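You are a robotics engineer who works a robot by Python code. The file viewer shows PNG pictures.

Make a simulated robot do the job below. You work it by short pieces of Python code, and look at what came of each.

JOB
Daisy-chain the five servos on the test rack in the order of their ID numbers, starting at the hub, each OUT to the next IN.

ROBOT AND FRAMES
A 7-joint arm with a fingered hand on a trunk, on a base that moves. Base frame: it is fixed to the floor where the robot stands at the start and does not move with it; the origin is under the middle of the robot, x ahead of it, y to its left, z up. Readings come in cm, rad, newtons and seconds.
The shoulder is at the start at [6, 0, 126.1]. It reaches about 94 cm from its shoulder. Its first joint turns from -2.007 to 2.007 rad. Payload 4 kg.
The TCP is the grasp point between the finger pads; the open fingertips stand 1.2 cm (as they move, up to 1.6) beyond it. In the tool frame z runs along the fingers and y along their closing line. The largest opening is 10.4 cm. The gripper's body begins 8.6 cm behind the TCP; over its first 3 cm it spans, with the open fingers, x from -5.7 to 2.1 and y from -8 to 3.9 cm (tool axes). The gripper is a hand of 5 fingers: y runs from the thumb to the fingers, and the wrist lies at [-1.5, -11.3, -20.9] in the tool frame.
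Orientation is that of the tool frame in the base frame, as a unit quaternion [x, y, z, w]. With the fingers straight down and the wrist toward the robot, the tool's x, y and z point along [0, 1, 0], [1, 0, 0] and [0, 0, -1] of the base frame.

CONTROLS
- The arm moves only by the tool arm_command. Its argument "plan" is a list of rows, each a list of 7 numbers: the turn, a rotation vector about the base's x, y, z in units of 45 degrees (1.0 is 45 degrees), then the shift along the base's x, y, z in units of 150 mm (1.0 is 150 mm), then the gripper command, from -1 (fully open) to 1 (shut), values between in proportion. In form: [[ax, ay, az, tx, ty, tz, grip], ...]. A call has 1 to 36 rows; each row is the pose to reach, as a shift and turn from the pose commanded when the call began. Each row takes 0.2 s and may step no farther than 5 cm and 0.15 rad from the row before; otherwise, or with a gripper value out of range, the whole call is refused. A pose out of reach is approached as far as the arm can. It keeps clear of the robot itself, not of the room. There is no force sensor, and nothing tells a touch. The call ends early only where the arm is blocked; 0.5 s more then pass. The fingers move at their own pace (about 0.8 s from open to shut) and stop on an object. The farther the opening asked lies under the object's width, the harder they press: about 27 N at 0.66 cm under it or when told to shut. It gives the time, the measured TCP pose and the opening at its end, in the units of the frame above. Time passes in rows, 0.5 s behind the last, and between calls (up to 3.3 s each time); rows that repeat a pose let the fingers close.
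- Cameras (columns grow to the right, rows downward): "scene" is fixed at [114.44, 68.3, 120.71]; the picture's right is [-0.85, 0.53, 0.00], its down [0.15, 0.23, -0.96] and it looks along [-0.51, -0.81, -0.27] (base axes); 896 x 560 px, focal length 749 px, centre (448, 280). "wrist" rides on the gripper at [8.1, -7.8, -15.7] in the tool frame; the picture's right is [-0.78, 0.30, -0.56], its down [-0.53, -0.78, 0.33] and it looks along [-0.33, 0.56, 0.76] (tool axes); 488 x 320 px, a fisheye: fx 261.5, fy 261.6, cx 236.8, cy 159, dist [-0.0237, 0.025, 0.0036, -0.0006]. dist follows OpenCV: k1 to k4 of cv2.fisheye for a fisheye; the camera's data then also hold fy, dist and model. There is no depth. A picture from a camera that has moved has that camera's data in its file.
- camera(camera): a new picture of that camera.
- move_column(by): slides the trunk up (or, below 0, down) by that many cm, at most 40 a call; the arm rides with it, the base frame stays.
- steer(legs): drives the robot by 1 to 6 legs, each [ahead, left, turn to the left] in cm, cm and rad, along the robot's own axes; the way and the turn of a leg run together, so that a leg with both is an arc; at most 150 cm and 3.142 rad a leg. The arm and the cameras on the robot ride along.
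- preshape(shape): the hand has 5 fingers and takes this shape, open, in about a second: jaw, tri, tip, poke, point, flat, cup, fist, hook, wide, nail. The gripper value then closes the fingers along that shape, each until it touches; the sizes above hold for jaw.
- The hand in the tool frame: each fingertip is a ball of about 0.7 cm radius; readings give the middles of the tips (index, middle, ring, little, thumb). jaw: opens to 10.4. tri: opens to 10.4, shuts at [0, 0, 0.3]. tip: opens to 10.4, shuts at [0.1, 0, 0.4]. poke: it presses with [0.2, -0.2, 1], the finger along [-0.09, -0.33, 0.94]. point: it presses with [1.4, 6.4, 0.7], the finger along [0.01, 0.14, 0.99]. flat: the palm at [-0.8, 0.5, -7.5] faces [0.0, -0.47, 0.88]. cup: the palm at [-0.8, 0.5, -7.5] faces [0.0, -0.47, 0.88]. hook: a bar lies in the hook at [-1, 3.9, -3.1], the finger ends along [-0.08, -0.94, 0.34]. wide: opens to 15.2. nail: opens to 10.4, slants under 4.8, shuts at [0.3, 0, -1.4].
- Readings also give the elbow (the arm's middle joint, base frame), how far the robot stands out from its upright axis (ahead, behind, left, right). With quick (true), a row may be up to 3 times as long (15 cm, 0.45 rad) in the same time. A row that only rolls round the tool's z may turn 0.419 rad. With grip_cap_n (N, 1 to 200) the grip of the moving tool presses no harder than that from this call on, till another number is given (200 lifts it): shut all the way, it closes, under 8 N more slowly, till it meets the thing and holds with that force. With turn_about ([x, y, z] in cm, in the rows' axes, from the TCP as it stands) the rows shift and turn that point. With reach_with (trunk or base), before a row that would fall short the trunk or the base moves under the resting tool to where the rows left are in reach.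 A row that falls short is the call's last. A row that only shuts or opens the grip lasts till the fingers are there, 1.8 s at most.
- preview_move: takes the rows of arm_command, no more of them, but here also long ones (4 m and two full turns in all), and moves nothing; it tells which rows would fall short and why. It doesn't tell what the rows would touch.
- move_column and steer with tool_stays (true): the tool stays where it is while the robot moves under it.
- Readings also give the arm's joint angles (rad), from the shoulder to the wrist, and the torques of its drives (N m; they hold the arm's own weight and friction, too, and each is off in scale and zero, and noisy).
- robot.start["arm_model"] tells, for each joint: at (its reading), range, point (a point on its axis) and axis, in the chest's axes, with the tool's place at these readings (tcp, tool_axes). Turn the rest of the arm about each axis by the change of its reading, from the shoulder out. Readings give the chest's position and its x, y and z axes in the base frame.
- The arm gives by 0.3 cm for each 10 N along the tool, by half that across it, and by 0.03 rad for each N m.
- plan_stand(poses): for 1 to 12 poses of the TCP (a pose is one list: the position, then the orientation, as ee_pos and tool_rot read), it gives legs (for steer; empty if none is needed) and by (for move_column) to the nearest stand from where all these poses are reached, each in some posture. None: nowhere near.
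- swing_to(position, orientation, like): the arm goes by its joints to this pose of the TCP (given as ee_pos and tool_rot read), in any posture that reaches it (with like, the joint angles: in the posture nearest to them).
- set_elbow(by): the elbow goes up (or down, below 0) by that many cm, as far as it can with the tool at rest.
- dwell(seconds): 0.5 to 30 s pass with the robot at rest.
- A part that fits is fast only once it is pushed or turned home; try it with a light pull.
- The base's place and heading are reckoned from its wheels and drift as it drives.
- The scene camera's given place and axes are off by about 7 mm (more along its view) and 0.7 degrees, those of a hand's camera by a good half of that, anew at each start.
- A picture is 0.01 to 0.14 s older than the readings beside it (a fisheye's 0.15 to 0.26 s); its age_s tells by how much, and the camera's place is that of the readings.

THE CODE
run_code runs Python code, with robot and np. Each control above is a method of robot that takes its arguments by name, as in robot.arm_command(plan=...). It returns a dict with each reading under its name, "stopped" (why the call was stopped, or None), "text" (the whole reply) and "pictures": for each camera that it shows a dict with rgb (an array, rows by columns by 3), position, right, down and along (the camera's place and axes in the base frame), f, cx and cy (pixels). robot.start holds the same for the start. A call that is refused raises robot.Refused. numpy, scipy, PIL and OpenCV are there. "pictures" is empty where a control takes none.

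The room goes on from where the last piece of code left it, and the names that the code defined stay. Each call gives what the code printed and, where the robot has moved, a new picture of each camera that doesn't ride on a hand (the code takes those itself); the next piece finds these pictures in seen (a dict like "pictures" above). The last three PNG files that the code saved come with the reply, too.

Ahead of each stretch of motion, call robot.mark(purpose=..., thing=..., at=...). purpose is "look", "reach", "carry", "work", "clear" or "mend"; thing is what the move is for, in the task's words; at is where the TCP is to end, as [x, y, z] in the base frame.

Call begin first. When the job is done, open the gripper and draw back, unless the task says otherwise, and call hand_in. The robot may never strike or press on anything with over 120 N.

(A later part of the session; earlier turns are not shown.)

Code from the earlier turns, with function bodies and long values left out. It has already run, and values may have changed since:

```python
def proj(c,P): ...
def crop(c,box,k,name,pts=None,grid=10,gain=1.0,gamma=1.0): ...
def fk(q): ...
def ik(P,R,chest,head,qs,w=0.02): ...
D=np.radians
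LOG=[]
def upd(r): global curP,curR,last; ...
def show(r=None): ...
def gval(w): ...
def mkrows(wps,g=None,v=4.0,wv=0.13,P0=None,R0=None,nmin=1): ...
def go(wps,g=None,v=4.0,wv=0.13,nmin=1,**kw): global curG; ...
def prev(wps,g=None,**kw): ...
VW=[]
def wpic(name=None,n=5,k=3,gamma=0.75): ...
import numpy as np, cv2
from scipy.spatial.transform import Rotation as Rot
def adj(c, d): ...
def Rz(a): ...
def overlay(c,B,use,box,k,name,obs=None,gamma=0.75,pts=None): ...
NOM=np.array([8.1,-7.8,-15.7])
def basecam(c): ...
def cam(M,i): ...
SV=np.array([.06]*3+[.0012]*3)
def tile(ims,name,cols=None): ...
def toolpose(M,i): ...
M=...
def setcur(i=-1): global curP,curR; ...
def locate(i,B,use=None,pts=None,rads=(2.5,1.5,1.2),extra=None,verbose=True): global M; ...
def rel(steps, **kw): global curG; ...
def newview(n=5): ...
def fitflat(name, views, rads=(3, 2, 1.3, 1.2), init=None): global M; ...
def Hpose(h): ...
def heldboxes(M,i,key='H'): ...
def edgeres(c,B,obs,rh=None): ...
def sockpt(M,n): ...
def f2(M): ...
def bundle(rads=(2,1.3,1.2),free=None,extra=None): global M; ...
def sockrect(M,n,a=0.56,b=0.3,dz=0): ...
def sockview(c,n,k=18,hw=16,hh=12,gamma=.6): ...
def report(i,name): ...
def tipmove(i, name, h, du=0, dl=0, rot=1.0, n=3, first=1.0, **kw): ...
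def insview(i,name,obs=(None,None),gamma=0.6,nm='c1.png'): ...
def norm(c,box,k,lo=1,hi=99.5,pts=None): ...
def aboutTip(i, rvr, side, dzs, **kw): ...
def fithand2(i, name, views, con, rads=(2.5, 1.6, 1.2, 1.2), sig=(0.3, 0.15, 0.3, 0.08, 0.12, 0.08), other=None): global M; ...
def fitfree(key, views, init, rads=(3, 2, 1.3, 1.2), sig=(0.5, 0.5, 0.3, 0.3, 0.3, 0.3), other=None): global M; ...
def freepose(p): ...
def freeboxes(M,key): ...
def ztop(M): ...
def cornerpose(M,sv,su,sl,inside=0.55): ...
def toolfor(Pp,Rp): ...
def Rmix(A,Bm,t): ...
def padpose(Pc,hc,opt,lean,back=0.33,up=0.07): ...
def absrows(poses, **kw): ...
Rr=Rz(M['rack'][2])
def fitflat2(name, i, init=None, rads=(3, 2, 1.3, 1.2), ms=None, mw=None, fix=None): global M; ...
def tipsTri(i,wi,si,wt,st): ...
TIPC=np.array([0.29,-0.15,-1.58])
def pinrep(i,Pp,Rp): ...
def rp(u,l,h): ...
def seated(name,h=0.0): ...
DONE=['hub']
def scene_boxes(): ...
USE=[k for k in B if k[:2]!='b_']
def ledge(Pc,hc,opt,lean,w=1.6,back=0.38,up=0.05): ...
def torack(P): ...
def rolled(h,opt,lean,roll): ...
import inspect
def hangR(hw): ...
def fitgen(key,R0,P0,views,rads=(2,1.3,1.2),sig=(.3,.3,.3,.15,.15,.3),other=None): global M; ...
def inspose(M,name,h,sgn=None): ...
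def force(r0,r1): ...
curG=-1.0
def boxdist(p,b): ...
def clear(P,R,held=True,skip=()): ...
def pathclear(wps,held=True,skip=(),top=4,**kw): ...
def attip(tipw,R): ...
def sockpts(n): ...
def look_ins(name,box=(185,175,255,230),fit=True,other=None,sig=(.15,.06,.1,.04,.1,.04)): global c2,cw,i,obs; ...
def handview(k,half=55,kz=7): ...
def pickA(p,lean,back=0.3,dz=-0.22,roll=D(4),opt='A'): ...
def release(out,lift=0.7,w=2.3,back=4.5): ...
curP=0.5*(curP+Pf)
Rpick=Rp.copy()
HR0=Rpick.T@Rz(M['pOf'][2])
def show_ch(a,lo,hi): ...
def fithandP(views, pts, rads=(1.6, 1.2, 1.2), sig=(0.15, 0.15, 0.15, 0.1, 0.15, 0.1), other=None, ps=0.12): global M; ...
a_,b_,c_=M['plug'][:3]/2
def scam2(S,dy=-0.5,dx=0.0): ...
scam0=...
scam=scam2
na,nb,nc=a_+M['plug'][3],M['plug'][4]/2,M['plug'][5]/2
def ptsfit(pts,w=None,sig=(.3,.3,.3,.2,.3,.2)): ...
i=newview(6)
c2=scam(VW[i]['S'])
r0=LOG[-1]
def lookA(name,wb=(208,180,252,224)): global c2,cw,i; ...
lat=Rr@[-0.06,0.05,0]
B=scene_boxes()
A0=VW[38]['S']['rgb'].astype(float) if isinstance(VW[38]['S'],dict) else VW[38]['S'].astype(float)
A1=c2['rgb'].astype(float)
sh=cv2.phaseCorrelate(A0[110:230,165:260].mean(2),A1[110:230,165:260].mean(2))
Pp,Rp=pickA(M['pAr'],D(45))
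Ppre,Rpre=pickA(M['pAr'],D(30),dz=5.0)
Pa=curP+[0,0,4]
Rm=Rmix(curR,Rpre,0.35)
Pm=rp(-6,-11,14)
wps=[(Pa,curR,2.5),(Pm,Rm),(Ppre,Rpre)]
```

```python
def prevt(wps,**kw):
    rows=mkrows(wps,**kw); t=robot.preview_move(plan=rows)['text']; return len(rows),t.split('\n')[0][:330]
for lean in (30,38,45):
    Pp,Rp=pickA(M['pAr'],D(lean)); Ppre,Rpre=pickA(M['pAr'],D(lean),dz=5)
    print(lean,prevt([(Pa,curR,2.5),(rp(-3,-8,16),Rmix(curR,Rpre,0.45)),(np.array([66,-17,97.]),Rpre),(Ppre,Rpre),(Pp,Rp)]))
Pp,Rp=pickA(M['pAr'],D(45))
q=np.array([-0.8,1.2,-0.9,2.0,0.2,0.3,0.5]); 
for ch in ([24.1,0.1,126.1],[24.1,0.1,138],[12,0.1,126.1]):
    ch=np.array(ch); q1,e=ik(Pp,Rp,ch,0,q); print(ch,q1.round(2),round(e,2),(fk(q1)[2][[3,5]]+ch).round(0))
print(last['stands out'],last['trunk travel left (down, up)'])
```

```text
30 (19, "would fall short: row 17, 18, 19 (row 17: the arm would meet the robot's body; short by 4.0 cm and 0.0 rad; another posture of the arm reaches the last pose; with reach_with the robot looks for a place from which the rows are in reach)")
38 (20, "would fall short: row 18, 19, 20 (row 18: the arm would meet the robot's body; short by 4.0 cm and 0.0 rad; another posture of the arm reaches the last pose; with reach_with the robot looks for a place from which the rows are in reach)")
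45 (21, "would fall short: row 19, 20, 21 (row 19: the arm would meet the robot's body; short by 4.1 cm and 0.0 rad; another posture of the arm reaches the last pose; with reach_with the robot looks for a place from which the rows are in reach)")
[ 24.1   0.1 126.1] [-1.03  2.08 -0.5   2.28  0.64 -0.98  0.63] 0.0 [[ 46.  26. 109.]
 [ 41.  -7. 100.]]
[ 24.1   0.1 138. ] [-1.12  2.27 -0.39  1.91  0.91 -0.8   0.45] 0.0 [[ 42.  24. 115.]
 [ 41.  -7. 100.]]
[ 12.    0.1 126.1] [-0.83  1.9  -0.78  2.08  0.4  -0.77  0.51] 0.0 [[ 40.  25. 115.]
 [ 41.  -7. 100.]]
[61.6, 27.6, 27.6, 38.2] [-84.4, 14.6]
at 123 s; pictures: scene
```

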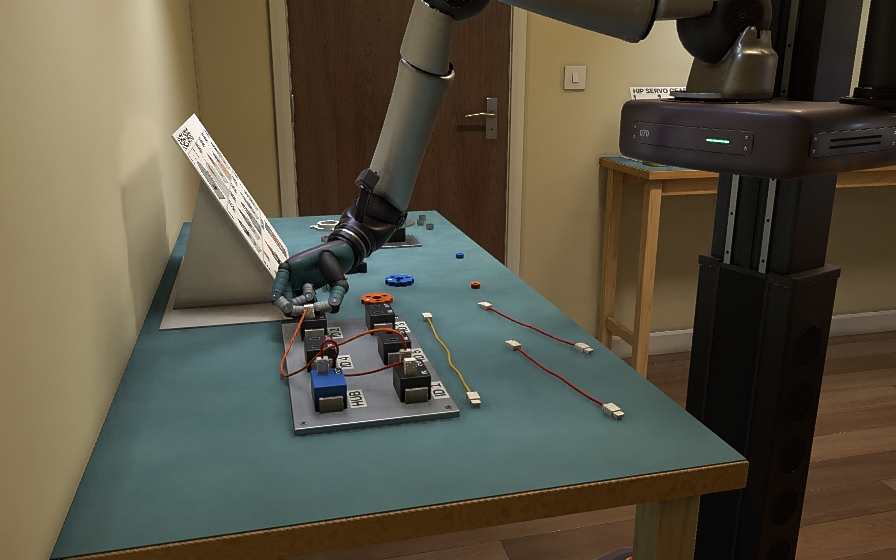

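```python
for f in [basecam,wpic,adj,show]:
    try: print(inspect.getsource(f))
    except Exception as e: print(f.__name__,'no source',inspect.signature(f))
print(SV)
robot.mark(purpose='clear',thing='orange plug seated in IN of servo ID 2',at=[float(x) for x in curP+[0,0,6]])
up=np.array([0,0,1.])
r=rel([([0,0,0.6],None,None),([0,0,0.8],None,gval(1.5)),([0,0,0.9],None,gval(2.3)),([0,0,1.8],None,None),([0,0,4.0],None,None),([-0.5,0.3,7.5],None,None)])
robot.mark(purpose='reach',thing='right plug of the near short red cable',at=[53.3,-19.0,85.0])
r=robot.steer(legs=[[-12,0,0]]); upd(r); show(); print(r['robot x, y, heading'])
i=newview(2); i=newview(5); ob=locate(i,B,USE,rads=(4,3,2,1.5,1.2))
cw=cam(M,i); c2=scam(VW[i]['S'])
Pf,Rf=toolpose(M,i); print(Pf-curP,np.degrees(Rot.from_matrix(Rf@curR.T).as_rotvec()))
overlay(cw,B,list(B),(60,130,400,320),4,'b.png',gamma=0.85)
Bs={n:seated(n) for n in DONE}
tile([overlay(c2,Bs,list(Bs),(295,293,330,328),16,None,gamma=0.7),crop(c2,(295,293,330,328),16,None,gamma=0.7)],'a.png')
```

```text
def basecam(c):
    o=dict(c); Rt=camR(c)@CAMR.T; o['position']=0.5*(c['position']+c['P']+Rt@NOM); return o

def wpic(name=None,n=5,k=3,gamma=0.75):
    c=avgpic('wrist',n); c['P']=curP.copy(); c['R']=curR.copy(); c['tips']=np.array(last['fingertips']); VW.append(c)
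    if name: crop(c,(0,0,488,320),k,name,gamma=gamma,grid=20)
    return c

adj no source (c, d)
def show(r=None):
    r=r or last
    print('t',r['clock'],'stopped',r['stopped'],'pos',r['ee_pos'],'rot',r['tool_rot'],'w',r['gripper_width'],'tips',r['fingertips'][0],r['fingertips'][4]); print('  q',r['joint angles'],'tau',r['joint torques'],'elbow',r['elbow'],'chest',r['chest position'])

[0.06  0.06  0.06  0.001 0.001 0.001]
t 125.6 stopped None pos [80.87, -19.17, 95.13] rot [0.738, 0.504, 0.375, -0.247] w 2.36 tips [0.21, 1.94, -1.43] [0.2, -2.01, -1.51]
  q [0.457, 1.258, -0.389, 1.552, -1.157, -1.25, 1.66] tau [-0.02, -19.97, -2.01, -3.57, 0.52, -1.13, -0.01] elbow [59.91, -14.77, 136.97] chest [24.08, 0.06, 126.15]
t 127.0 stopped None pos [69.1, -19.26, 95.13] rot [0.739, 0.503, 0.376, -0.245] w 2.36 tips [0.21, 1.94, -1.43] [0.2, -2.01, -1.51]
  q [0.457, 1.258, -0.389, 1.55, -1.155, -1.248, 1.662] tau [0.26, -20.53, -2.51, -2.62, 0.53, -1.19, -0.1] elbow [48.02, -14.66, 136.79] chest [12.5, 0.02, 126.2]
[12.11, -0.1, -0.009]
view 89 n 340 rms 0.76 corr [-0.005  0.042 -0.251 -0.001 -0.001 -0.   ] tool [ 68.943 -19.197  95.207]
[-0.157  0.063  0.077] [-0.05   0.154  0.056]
at 127 s; pictures: scene, b.png, a.png
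```

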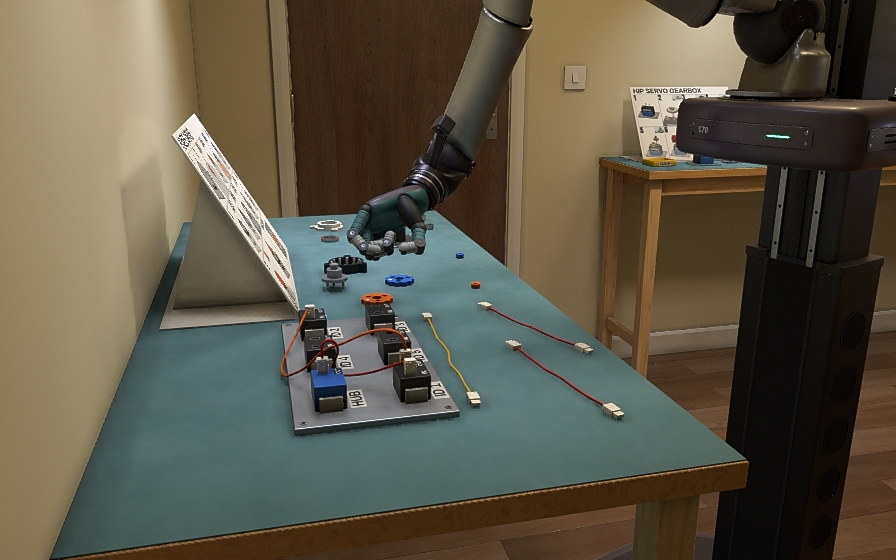

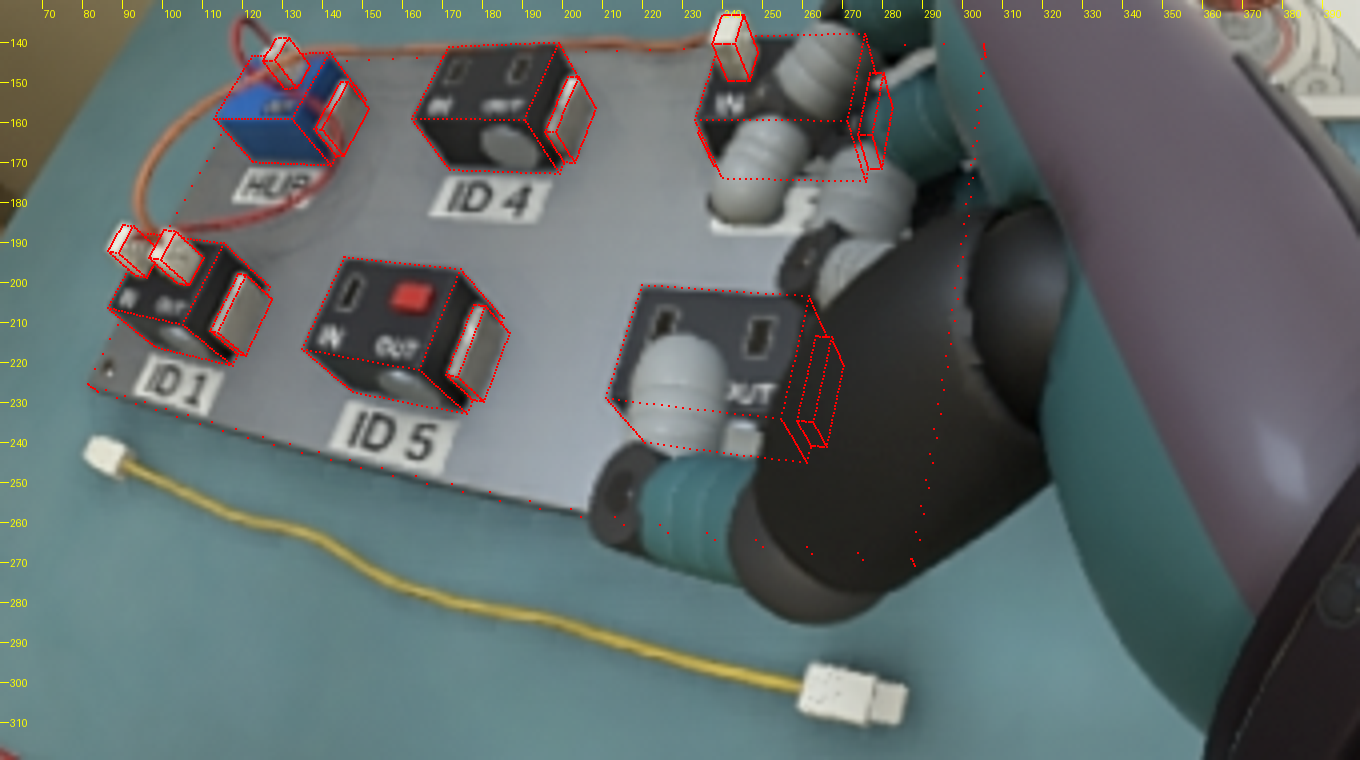

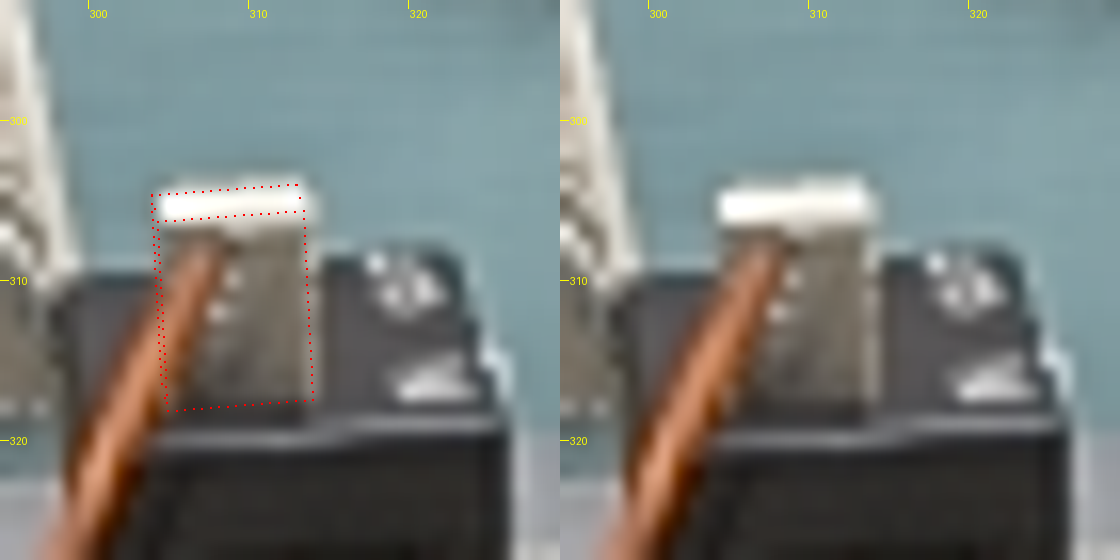

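```python
setcur(i)
Pp,Rp=pickA(M['pAr'],D(44)); Ppre,Rpre=pickA(M['pAr'],D(34),dz=4.5)
wps=[(0.5*(curP+Ppre)+[0,0,3],Rmix(curR,Rpre,0.55)),(Ppre,Rpre)]
pathclear(wps,held=False); t=prevt(wps+[(Pp,Rp)]); print(t)
if 'every row' in t[1]:
    r=go(wps)
    i=newview(2); i=newview(5)
    fitflat2('Ar',i)
    cw=cam(M,i); c2=scam(VW[i]['S']); crop(cw,(0,0,488,320),2,'b.png',gamma=0.85,grid=0)
```

```text
rows 12 [('dip', (4.3, 'table', 12)), ('thumb', (4.3, 'table', 12)), ('idx', (4.4, 'table', 12)), ('tip', (4.9, 'table', 12)), ('pip', (5.8, 'table', 12)), ('mpip', (6.3, 'table', 12))]
(14, 'every row is in reach')
t 130.7 stopped None pos [53.77, -20.06, 89.06] rot [0.67, 0.681, -0.179, 0.234] w 2.36 tips [0.21, 1.94, -1.43] [0.2, -2.01, -1.51]
  q [-0.393, 1.454, -0.688, 2.192, 0.086, -1.012, 0.206] tau [-0.02, -13.97, -5.21, 1.57, 0.77, -0.63, 0.0] elbow [50.27, 13.19, 130.63] chest [12.2, 0.17, 126.53]
  rows 12 err [ 0.19  0.04 -0.09] [-0.07 -0.01  0.17]
Ar [ 53.344 -19.309  -1.543] -88.4 n 282 rms 0.58 corr [ 0.026 -0.091  0.099]
at 131 s; pictures: scene, f.png, b.png
```

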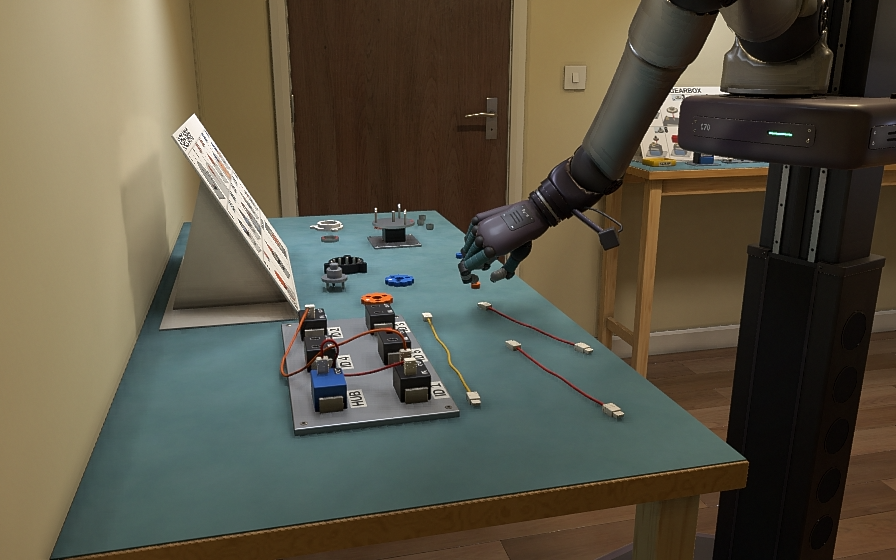

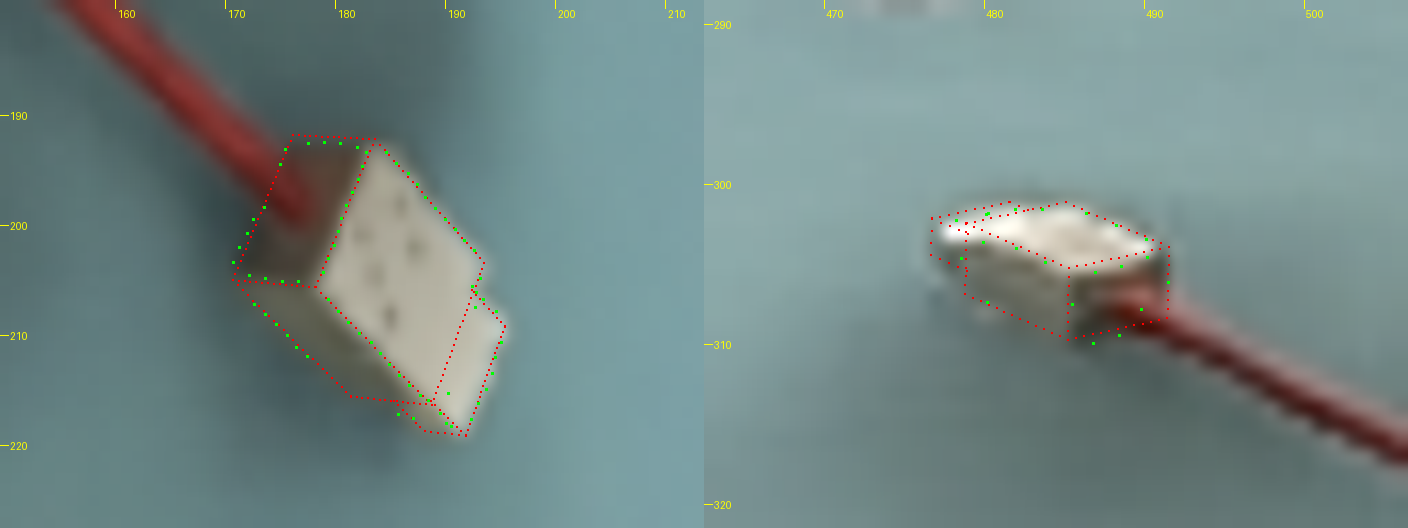

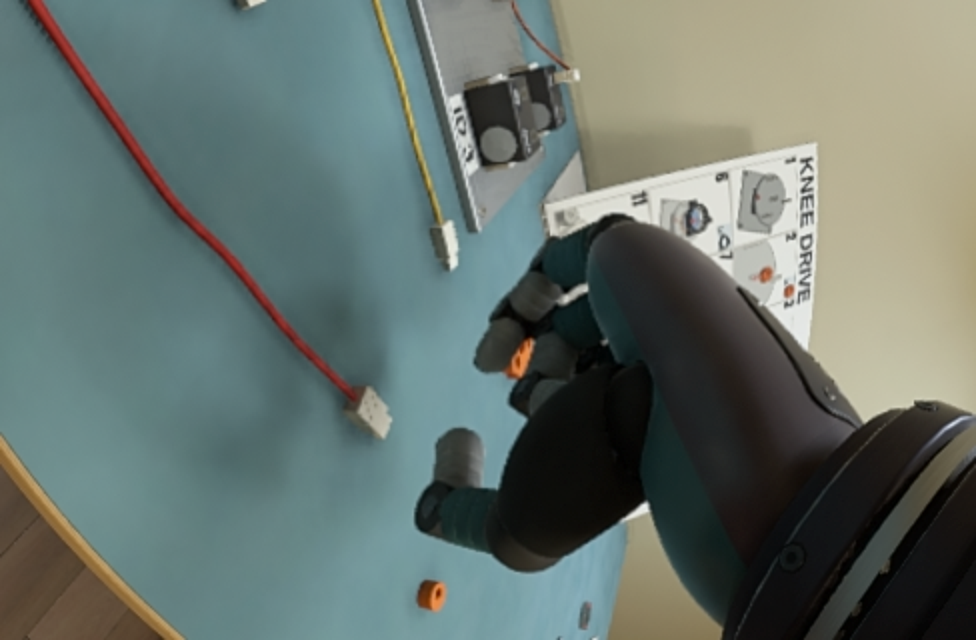

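```python
def dopick(name,opt,lean,roll,back=0.33,dz=-0.35,g=None):
    global Rpick,HR0,r0,i,cw,c2
    Pp,Rp=pickA(M['p'+name],lean,back=back,dz=dz,roll=roll,opt=opt); r0=LOG[-1]
    rows=mkrows([(Pp+[0,0,2.5],Rp,1.2),(Pp+[0,0,0.8],Rp,1.0),(Pp,Rp,0.4)],g)
    rows+=[rows[-1][:6]+[1.0]]*6
    global curG
    r=robot.arm_command(plan=rows,grip_cap_n=25); curG=1.0; upd(r); show(); print('err',curP-Pp,force(r0,LOG[-1]))
    Rpick=Rp; HR0=Rp.T@Rz(M['p'+name][2]); M['H']=np.r_[TIPC+HR0@[back+0.05,0,-0.55],0,0,0]
    i=newview(2); i=newview(4); cw=cam(M,i); c2=scam(VW[i]['S']); Bh=heldboxes(M,i)
    a=proj(c2,Bh['bH'][0])[0]
    tile([overlay(cw,Bh,list(Bh),(200,165,270,225),10,None,gamma=0.7),crop(c2,(int(a[0]-32),int(a[1]-32),int(a[0]+33),int(a[1]+23)),10.9,None,gamma=0.7)],'a.png')
setcur(i)
robot.mark(purpose='reach',thing='right plug of the near short red cable',at=[float(x) for x in Pp])
dopick('Ar','A',D(44),D(4))
```

```text
t 133.9 stopped None pos [53.69, -20.29, 84.93] rot [0.655, 0.655, -0.236, 0.293] w 1.04 tips [0.39, 0.79, -1.35] [0.23, -1.76, -1.54]
  q [-0.531, 1.656, -0.62, 2.079, 0.456, -0.941, 0.075] tau [0.63, -10.13, 0.79, 3.88, -0.75, 1.23, 0.06] elbow [48.16, 17.61, 123.58] chest [12.19, 0.28, 126.55]
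err [ 0.103 -0.011  0.418] (array([ 8.533, -3.528,  7.907]), np.float64(14.163775655948262))
at 134 s; pictures: scene, a.png
```

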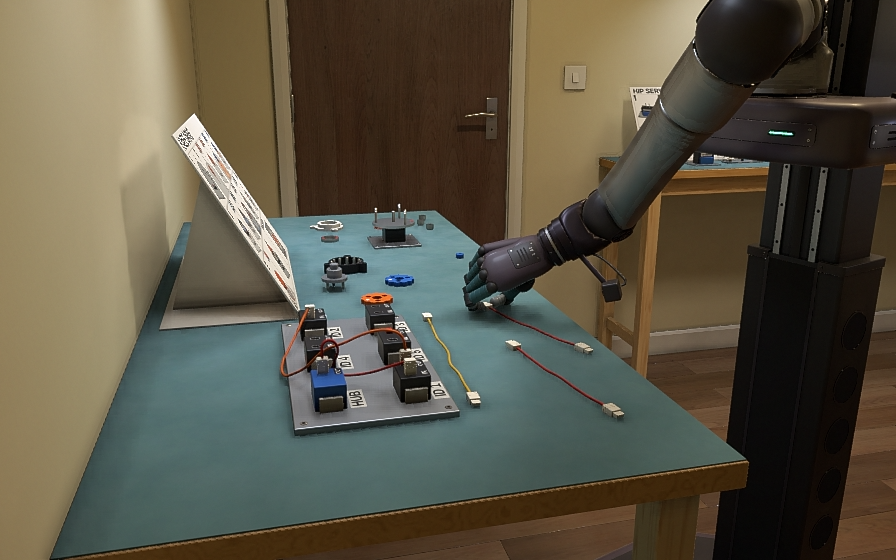

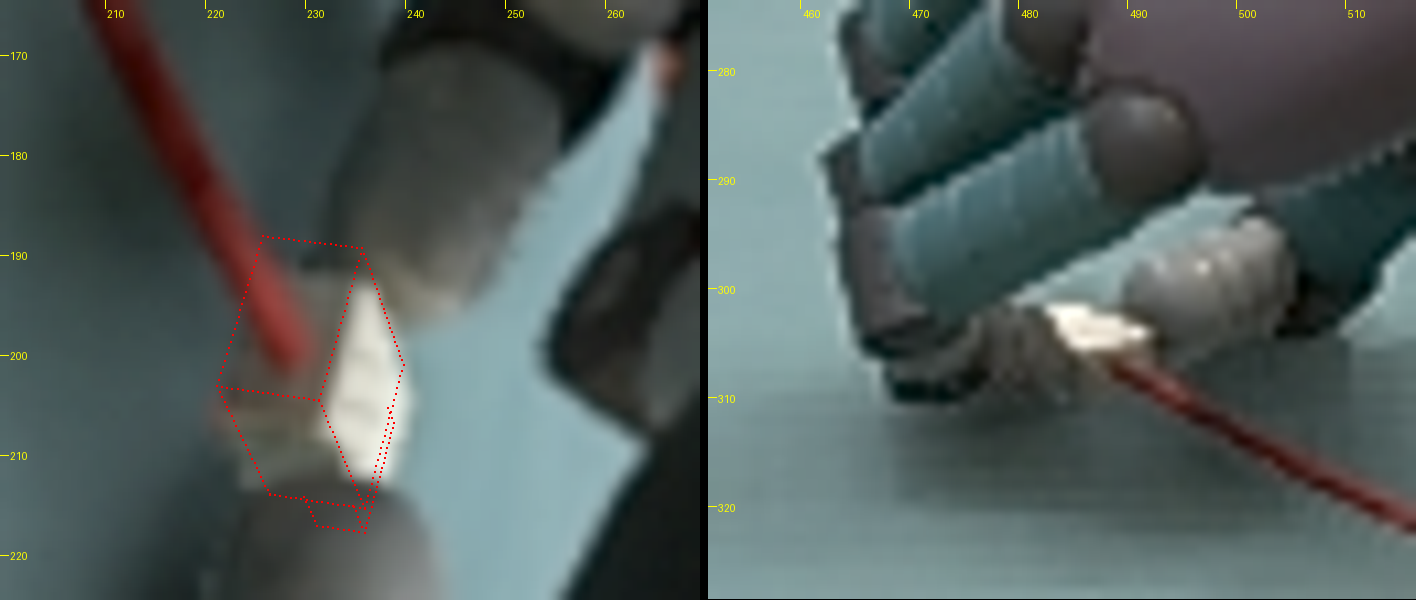

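```python
r=rel([([0,0,0],None,1.0)]*2,grip_cap_n=26); print(force(r0,LOG[-1]))
i=newview(2); i=newview(4); cw=cam(M,i); c2=scam(VW[i]['S']); Bh=heldboxes(M,i)
tile([crop(VW[i-2],(205,165,275,225),10,None,gamma=0.6),overlay(cw,Bh,list(Bh),(205,165,275,225),10,None,gamma=0.6)],'a.png')
```

```text
t 134.9 stopped None pos [53.36, -20.29, 84.99] rot [0.655, 0.656, -0.237, 0.291] w 0.56 tips [0.42, 0.94, -1.33] [0.18, -1.36, -1.41]
  q [-0.531, 1.656, -0.618, 2.082, 0.456, -0.941, 0.075] tau [-0.18, -11.5, -1.19, 1.52, -0.46, 0.45, 0.1] elbow [47.99, 17.76, 123.95] chest [12.13, 0.21, 126.55]
(array([ 2.93 , -1.716,  8.094]), np.float64(10.497804960364675))
at 135 s; pictures: scene, a.png
```

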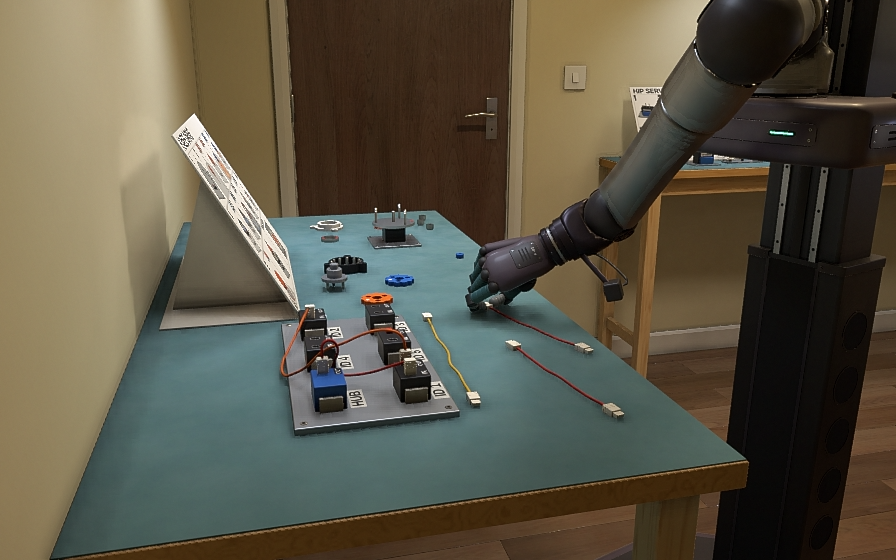

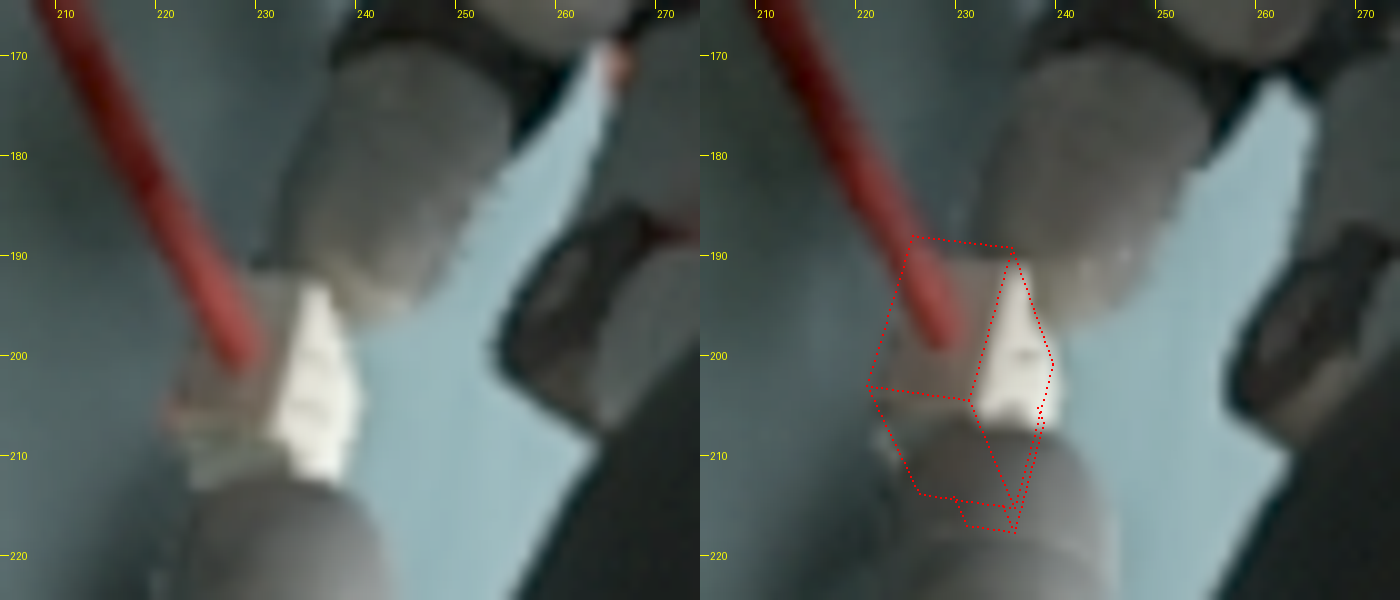

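```python
M['H']=np.r_[TIPC+[0,-0.12,0]+HR0@[0.38,0,-0.62],0,0,0]; SGN=np.sign(HR0[1,1])
P1,R1=inspose(M,'3in',1.1)
P2,R2=inspose(M,'3in',-0.95); print(sorted(clear(P2,R2,held=False).items(),key=lambda kv:kv[1][0])[:6])
Ra=Rmix(curR,R1,0.3); Rb=Rmix(curR,R1,0.85)
wps=[(curP+[0,0,2.0],curR,0.9),(attip([60,-19.5,M['z0'][0]+5],Ra),Ra),(attip(rp(-6,-9.6,7.0),Rb),Rb),(P1+[0,0,0.9],R1,2),(P1,R1,1.0)]
pathclear(wps); t=prevt(wps); print(t)
if 'every row' in t[1]:
    robot.mark(purpose='carry',thing='short red cable plug to IN of servo ID 3',at=[float(x) for x in P1])
    r=go(wps)
    i=newview(2); i=newview(8); ob=locate(i,B,USE)
    cw=cam(M,i); c2=scam(VW[i]['S']); Bh=heldboxes(M,i); report(i,'3in')
    a=proj(c2,sockpt(M,'3in'))[0]; sb=(int(a[0]-17),int(a[1]-32),int(a[0]+17),int(a[1]+6))
    tile([overlay(cw,Bh,list(Bh),(208,180,252,224),14,None,gamma=0.9),overlay(c2,Bh,list(Bh),sb,17,None,gamma=0.7,pts=proj(c2,sockpts('3in')))],'a.png')
    tile([crop(cw,(208,180,252,224),14,None,gamma=1.0,grid=5),crop(c2,sb,17,None,gamma=0.8,grid=5)],'b.png')
```

```text
[('thumb', (np.float64(0.1513536468896186), 's3')), ('idx', (np.float64(0.16795458071262703), 's3')), ('mdip', (np.float64(0.5037980347864854), 's3')), ('rpip', (np.float64(0.7408289650540786), 's3')), ('mpip', (np.float64(1.1997232145111631), 's3')), ('dip', (np.float64(1.2205215034470263), 's3'))]
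rows 16 [('plug', (0.5, 'table', 1)), ('nose', (0.7, 'table', 1)), ('dip', (0.8, 'table', 1)), ('thumb', (0.8, 'table', 1)), ('idx', (0.9, 'table', 1)), ('tip', (1.3, 'table', 1))]
(16, 'every row is in reach')
t 139.4 stopped None pos [72.74, -16.73, 89.9] rot [0.763, 0.516, 0.322, -0.218] w 0.38 tips [0.73, 0.76, -1.18] [0.18, -1.36, -1.41]
  q [0.489, 1.299, -0.176, 1.461, -1.187, -0.934, 1.553] tau [-0.68, -21.45, -0.26, -3.56, 0.56, -1.05, -0.1] elbow [47.67, -15.6, 135.49] chest [12.25, -0.05, 126.17]
  rows 16 err [-0.23 -0.14 -0.44] [-0.2   0.1   0.02]
view 97 n 436 rms 0.73 corr [-0.133 -0.247  0.062 -0.003  0.001 -0.003] tool [ 72.962 -16.55   90.03 ]
tip - socket (u,l,h) [-0.021  0.034  0.792] axis tilt u,l [-0.2 -0.5] yaw 0.2
at 140 s; pictures: scene, a.png, b.png
```

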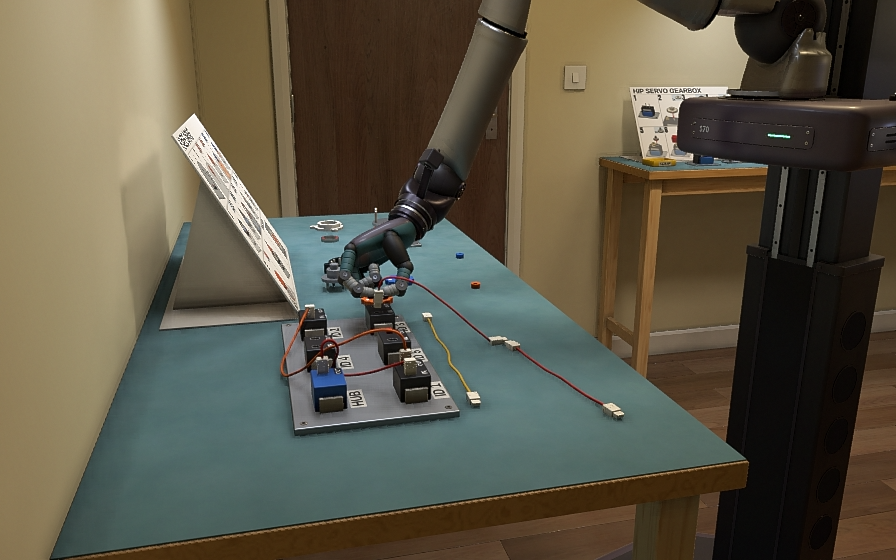

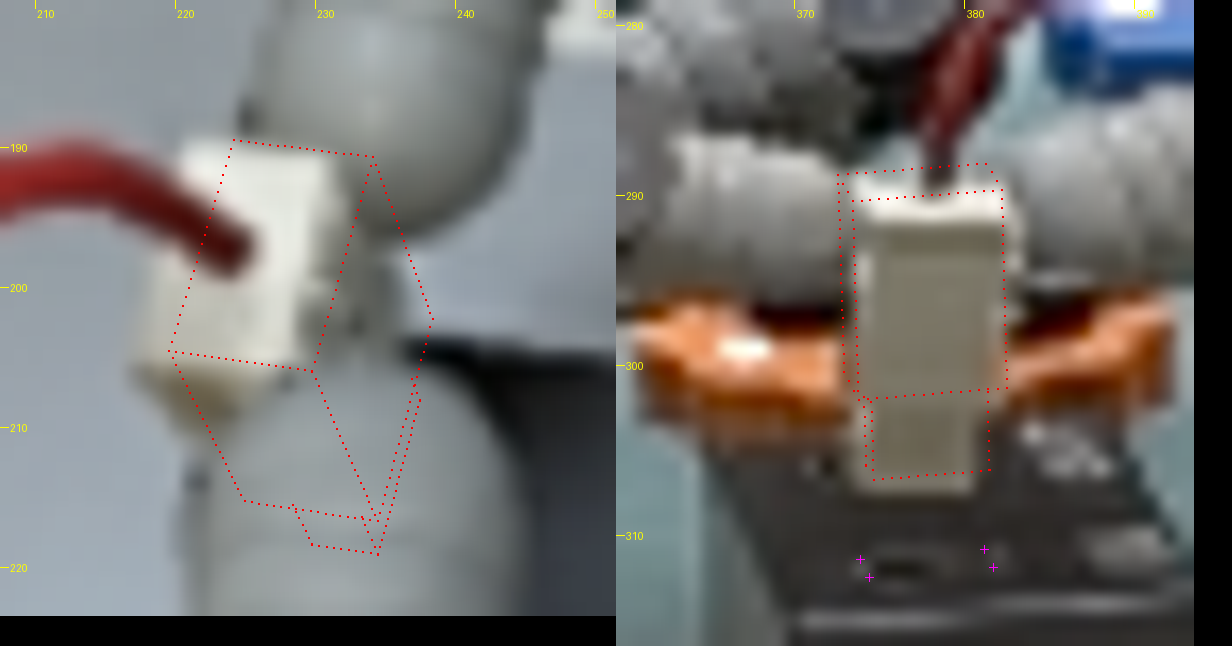

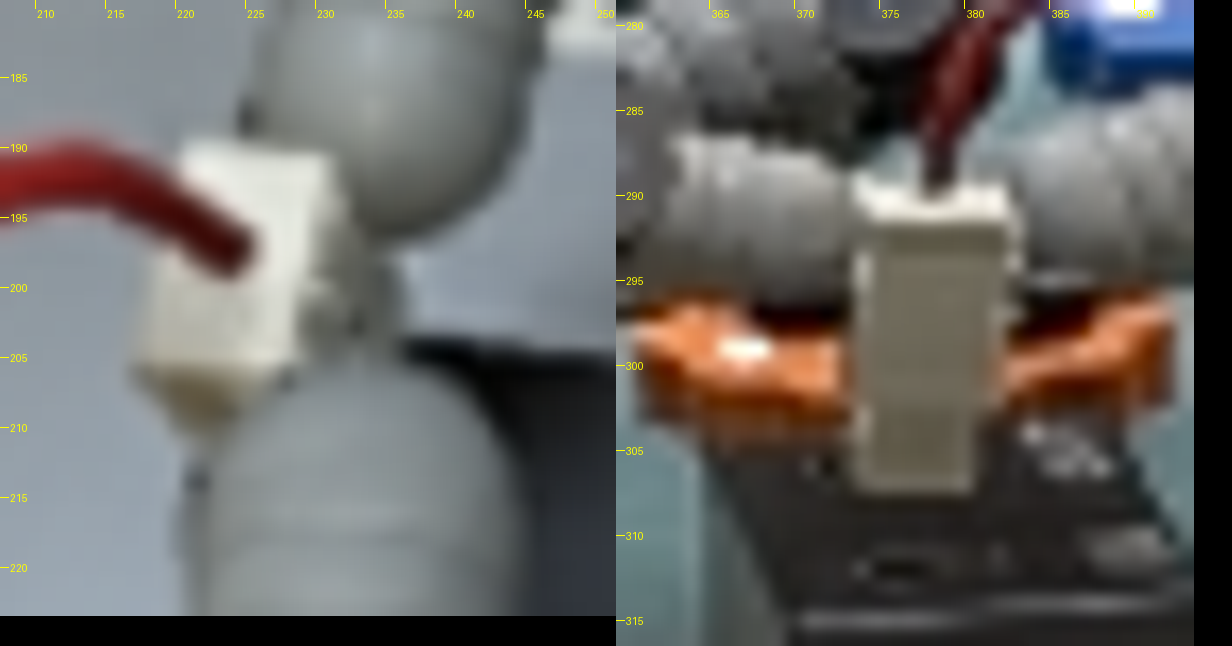

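```python
def Apts(w,s):
    # w: rear corners index-bottom, index-top, thumb-bottom, thumb-top, front index-top ; s: top right, nose right, nose left
    sy=np.sign(Hpose(M['H'])[1][1,1])
    W=[[-a_,sy*b_,-c_],[-a_,sy*b_,c_],[-a_,-sy*b_,-c_],[-a_,-sy*b_,c_],[a_,sy*b_,c_]]
    S=[[-a_,-sy*b_,-c_],[na,-sy*nb,-nc],[na,sy*nb,-nc]]
    return [(cw,p,np.array(x),i) for p,x in zip(W,w) if x is not None]+[(c2,p,np.array(x),i) for p,x in zip(S,s) if x is not None]
ptsfit(Apts([(220.4,189.6),(230.9,190.8),(217.1,205.0),(227.7,206.2),(236.3,202.3)],[(382.6,291.3),(380.6,307.3),(374.0,307.6)])); report(i,'3in')
Bh=heldboxes(M,i)
tile([overlay(cw,Bh,list(Bh),(208,180,252,224),14,None,gamma=0.9),overlay(c2,Bh,list(Bh),sb,17,None,gamma=0.7,pts=proj(c2,sockpts('3in')))],'a.png')
```

```text
H [ 0.505 -0.293 -0.654] [ 0.4 -2.3 -3.1] res [ 0.6  0.4 -0.1 -0.2  0.1  0.2 -0.5 -0.1  0.  -0.7 -0.1 -0.1  0.5  0.1  0.3  0.3] pinch [-0.45   0.065  0.847]
tip - socket (u,l,h) [0.06  0.164 0.684] axis tilt u,l [ 1.6 -2.9] yaw 2.7
at 140 s; pictures: a.png
```

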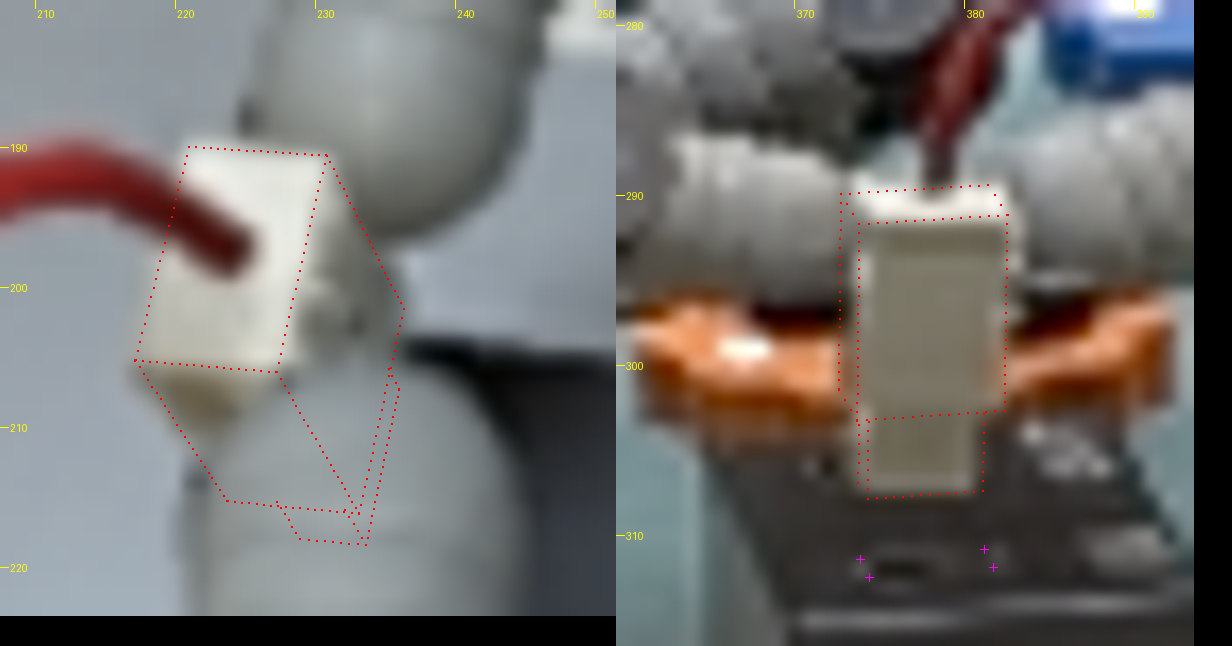

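```python
setcur(i)
r=tipmove(i,'3in',0.22,du=-0.03,n=3)
def checkA(name):
    global i,cw,c2
    i=newview(2); i=newview(6); ob=locate(i,B,USE)
    cw=cam(M,i); c2=scam(VW[i]['S']); Bh=heldboxes(M,i); d=report(i,name)
    Pf,Rf=toolpose(M,i); print('fit - reading (u,l,h)',Rr.T@(Pf-curP))
    a=proj(c2,sockpt(M,name))[0]; sb=(int(a[0]-15),int(a[1]-27),int(a[0]+15),int(a[1]+8))
    tile([overlay(cw,Bh,list(Bh),(208,180,252,224),12,None,gamma=0.9),overlay(c2,Bh,list(Bh),sb,16,None,gamma=0.7,pts=proj(c2,sockpts(name))),crop(c2,sb,16,None,gamma=0.7)],'a.png')
    return d
d=checkA('3in')
```

```text
shift [-0.136 -0.129 -0.464] turn [ 3.2  0.5 -2.7]
t 141.1 stopped None pos [72.87, -16.77, 89.59] rot [0.769, 0.489, 0.338, -0.235] w 0.34 tips [0.65, 0.73, -1.29] [0.39, -1.42, -1.44]
  q [0.508, 1.319, -0.161, 1.454, -1.171, -0.941, 1.593] tau [-0.48, -20.67, -0.31, -3.77, 0.54, -1.0, -0.11] elbow [47.69, -16.4, 134.67] chest [12.25, -0.05, 126.17]
view 99 n 440 rms 0.7 corr [-0.041 -0.133 -0.009 -0.002 -0.    -0.001] tool [ 72.916 -16.708  89.64 ]
tip - socket (u,l,h) [0.04  0.051 0.294] axis tilt u,l [0.1 0.2] yaw -0.1
fit - reading (u,l,h) [0.025 0.073 0.05 ]
at 141 s; pictures: scene, a.png
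```

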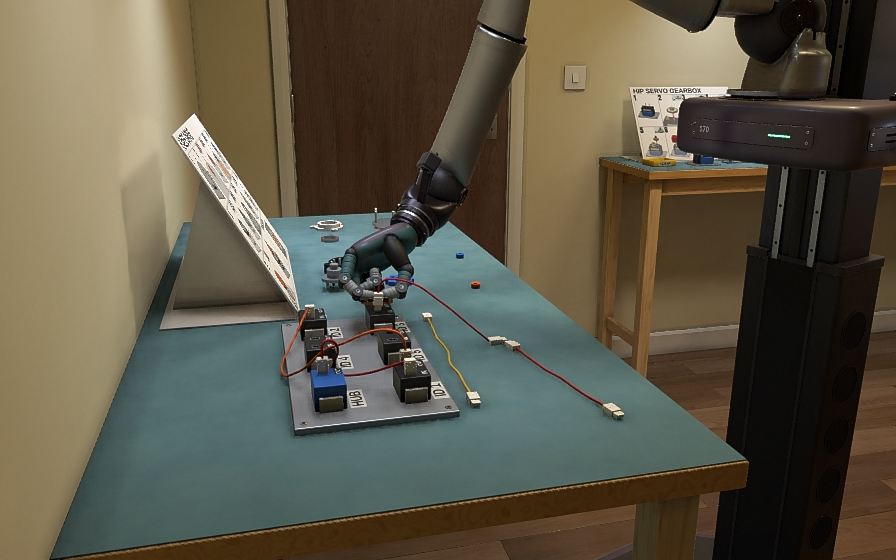

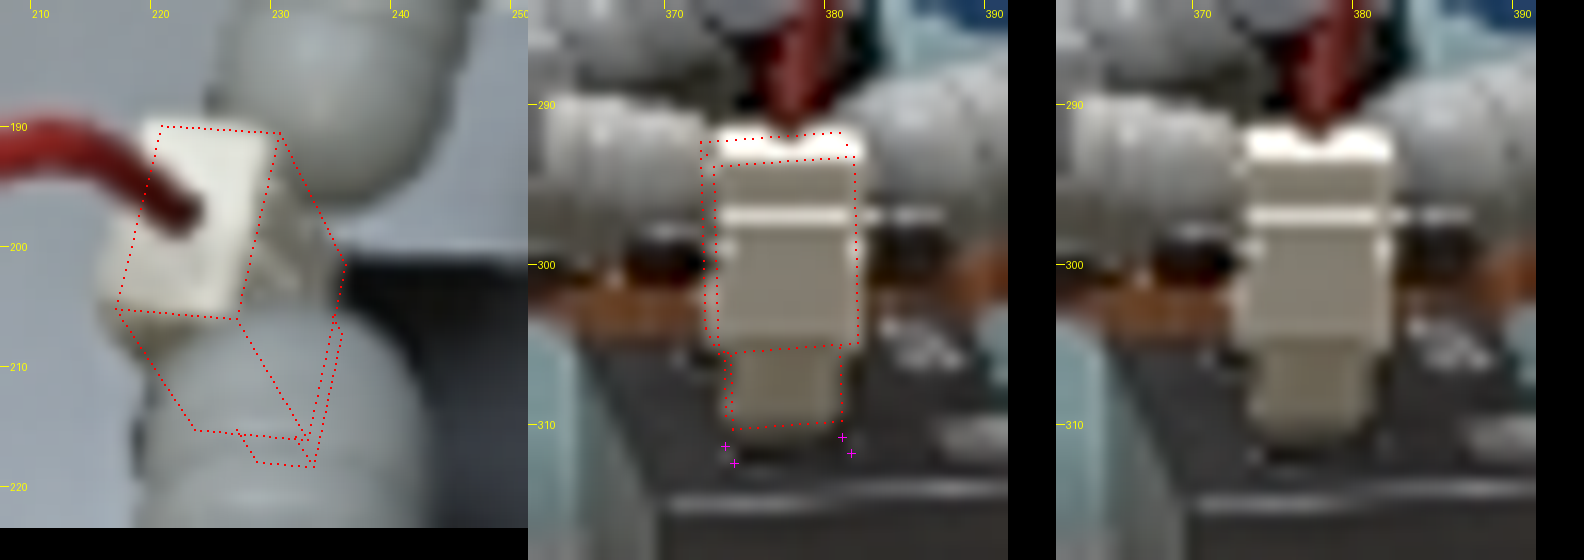

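```python
robot.mark(purpose='work',thing='push the red plug into IN of servo ID 3',at=[float(x) for x in curP-[0,0,1.4]])
r0=LOG[-1]
r=rel([(Rr@[u_,-0.11,-z],None,None) for u_,z in ((-0.05,0.1),(-0.05,0.35),(-0.07,0.6),(-0.1,0.85),(-0.13,1.1),(-0.15,1.35))])
print(force(r0,LOG[-1])); lookA('3in')
```

```text
t 142.7 stopped None pos [72.67, -17.06, 88.77] rot [0.768, 0.489, 0.341, -0.234] w 0.45 tips [0.37, 0.78, -1.31] [0.67, -1.39, -1.48]
  q [0.515, 1.347, -0.159, 1.429, -1.169, -0.948, 1.587] tau [-1.21, -13.55, -0.85, -1.44, -0.56, 1.13, -0.34] elbow [47.34, -16.93, 134.02] chest [11.97, 0.11, 126.3]
(array([-1.55 , -1.176, 13.107]), np.float64(12.162446375218048))
view 101 n 466 rms 0.67 corr [-0.138 -0.109  0.069 -0.002  0.    -0.002] tool [ 72.857 -16.966  88.804]
tip - socket (u,l,h) [ 0.068 -0.21  -0.544] axis tilt u,l [0.5 0.4] yaw -0.0
at 143 s; pictures: scene, a.png
```

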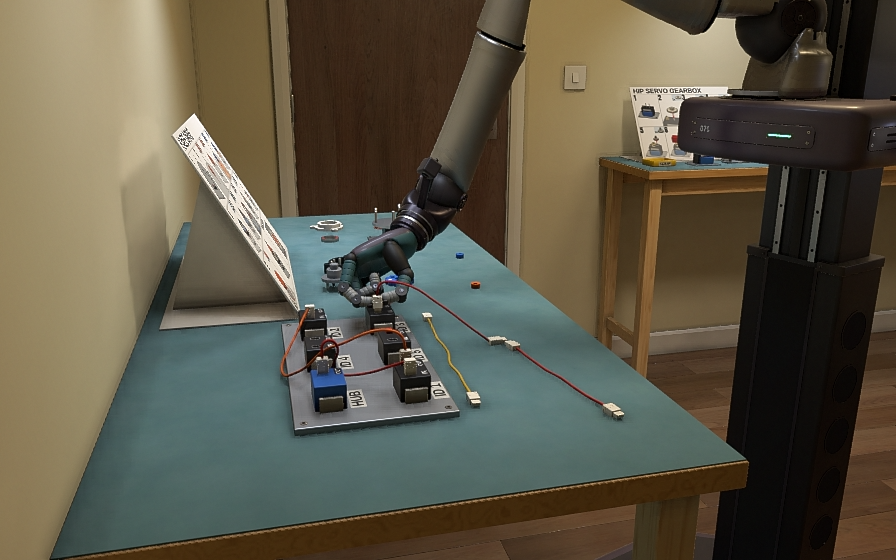

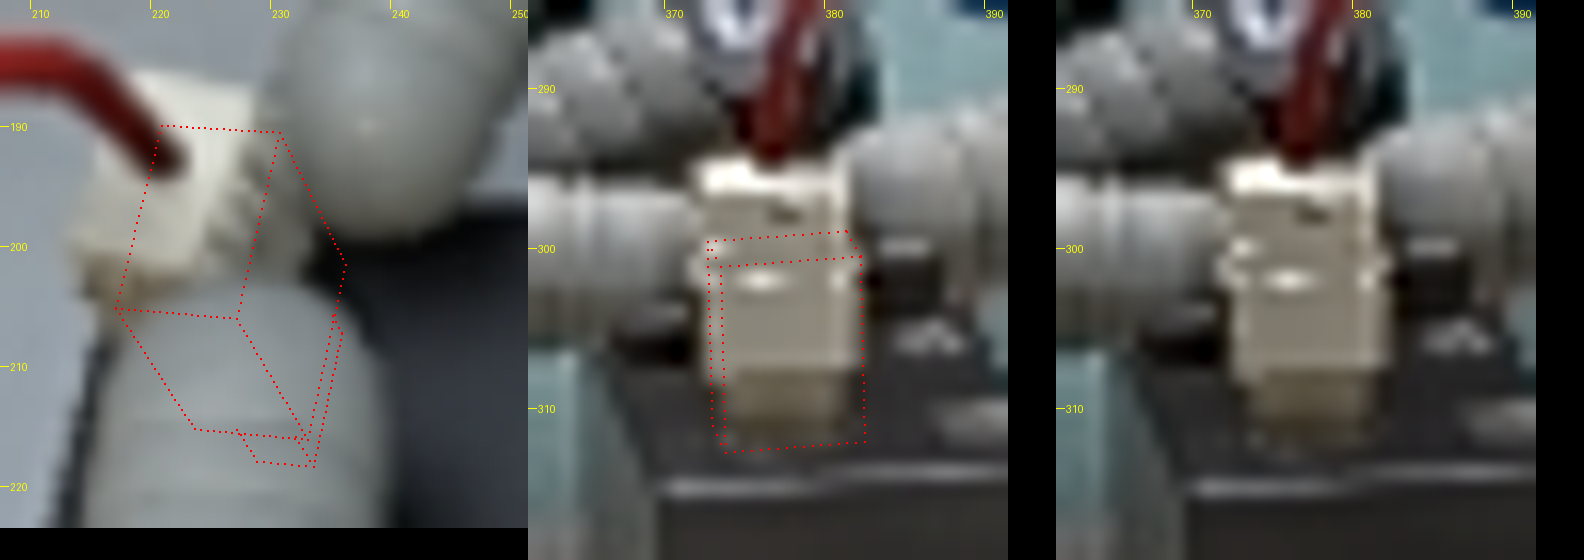

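```python
Hfree=M['H'].copy()
sy=np.sign(Hpose(M['H'])[1][1,1])
pts=Apts([(218.4,185.4),(228.6,187.0),(213.4,200.0),(224.0,201.8),(233.6,198.6)],[(381.5,296.4),None,None])+[(c2,[a_,-sy*b_,-c_],np.array([382.0,307.4]),i),(c2,[a_,sy*b_,-c_],np.array([373.0,308.0]),i)]
ptsfit(pts,sig=(.5,.5,.5,.3,.3,.3)); report(i,'3in'); Bh=heldboxes(M,i)
sb=(362,285,392,320)
tile([overlay(cw,Bh,list(Bh),(205,178,245,218),15,None,gamma=1.0),crop(cw,(205,178,245,218),15,None,gamma=1.1,grid=5),overlay(c2,Bh,list(Bh),sb,17,None,gamma=0.7,pts=proj(c2,sockpts('3in')))],'a.png')
```

```text
H [ 0.915 -0.271 -0.852] [-0.2 -1.1  0.6] res [ 0.2  0.1 -0.1 -0.3  0.2  0.5 -0.3  0.1 -0.1  0.2 -0.5 -0.6 -0.3  0.1 -0.1  0.2] pinch [-0.038  0.062  0.964]
tip - socket (u,l,h) [ 0.059 -0.055 -0.105] axis tilt u,l [-1.7  1.8] yaw -2.9
at 143 s; pictures: a.png
```

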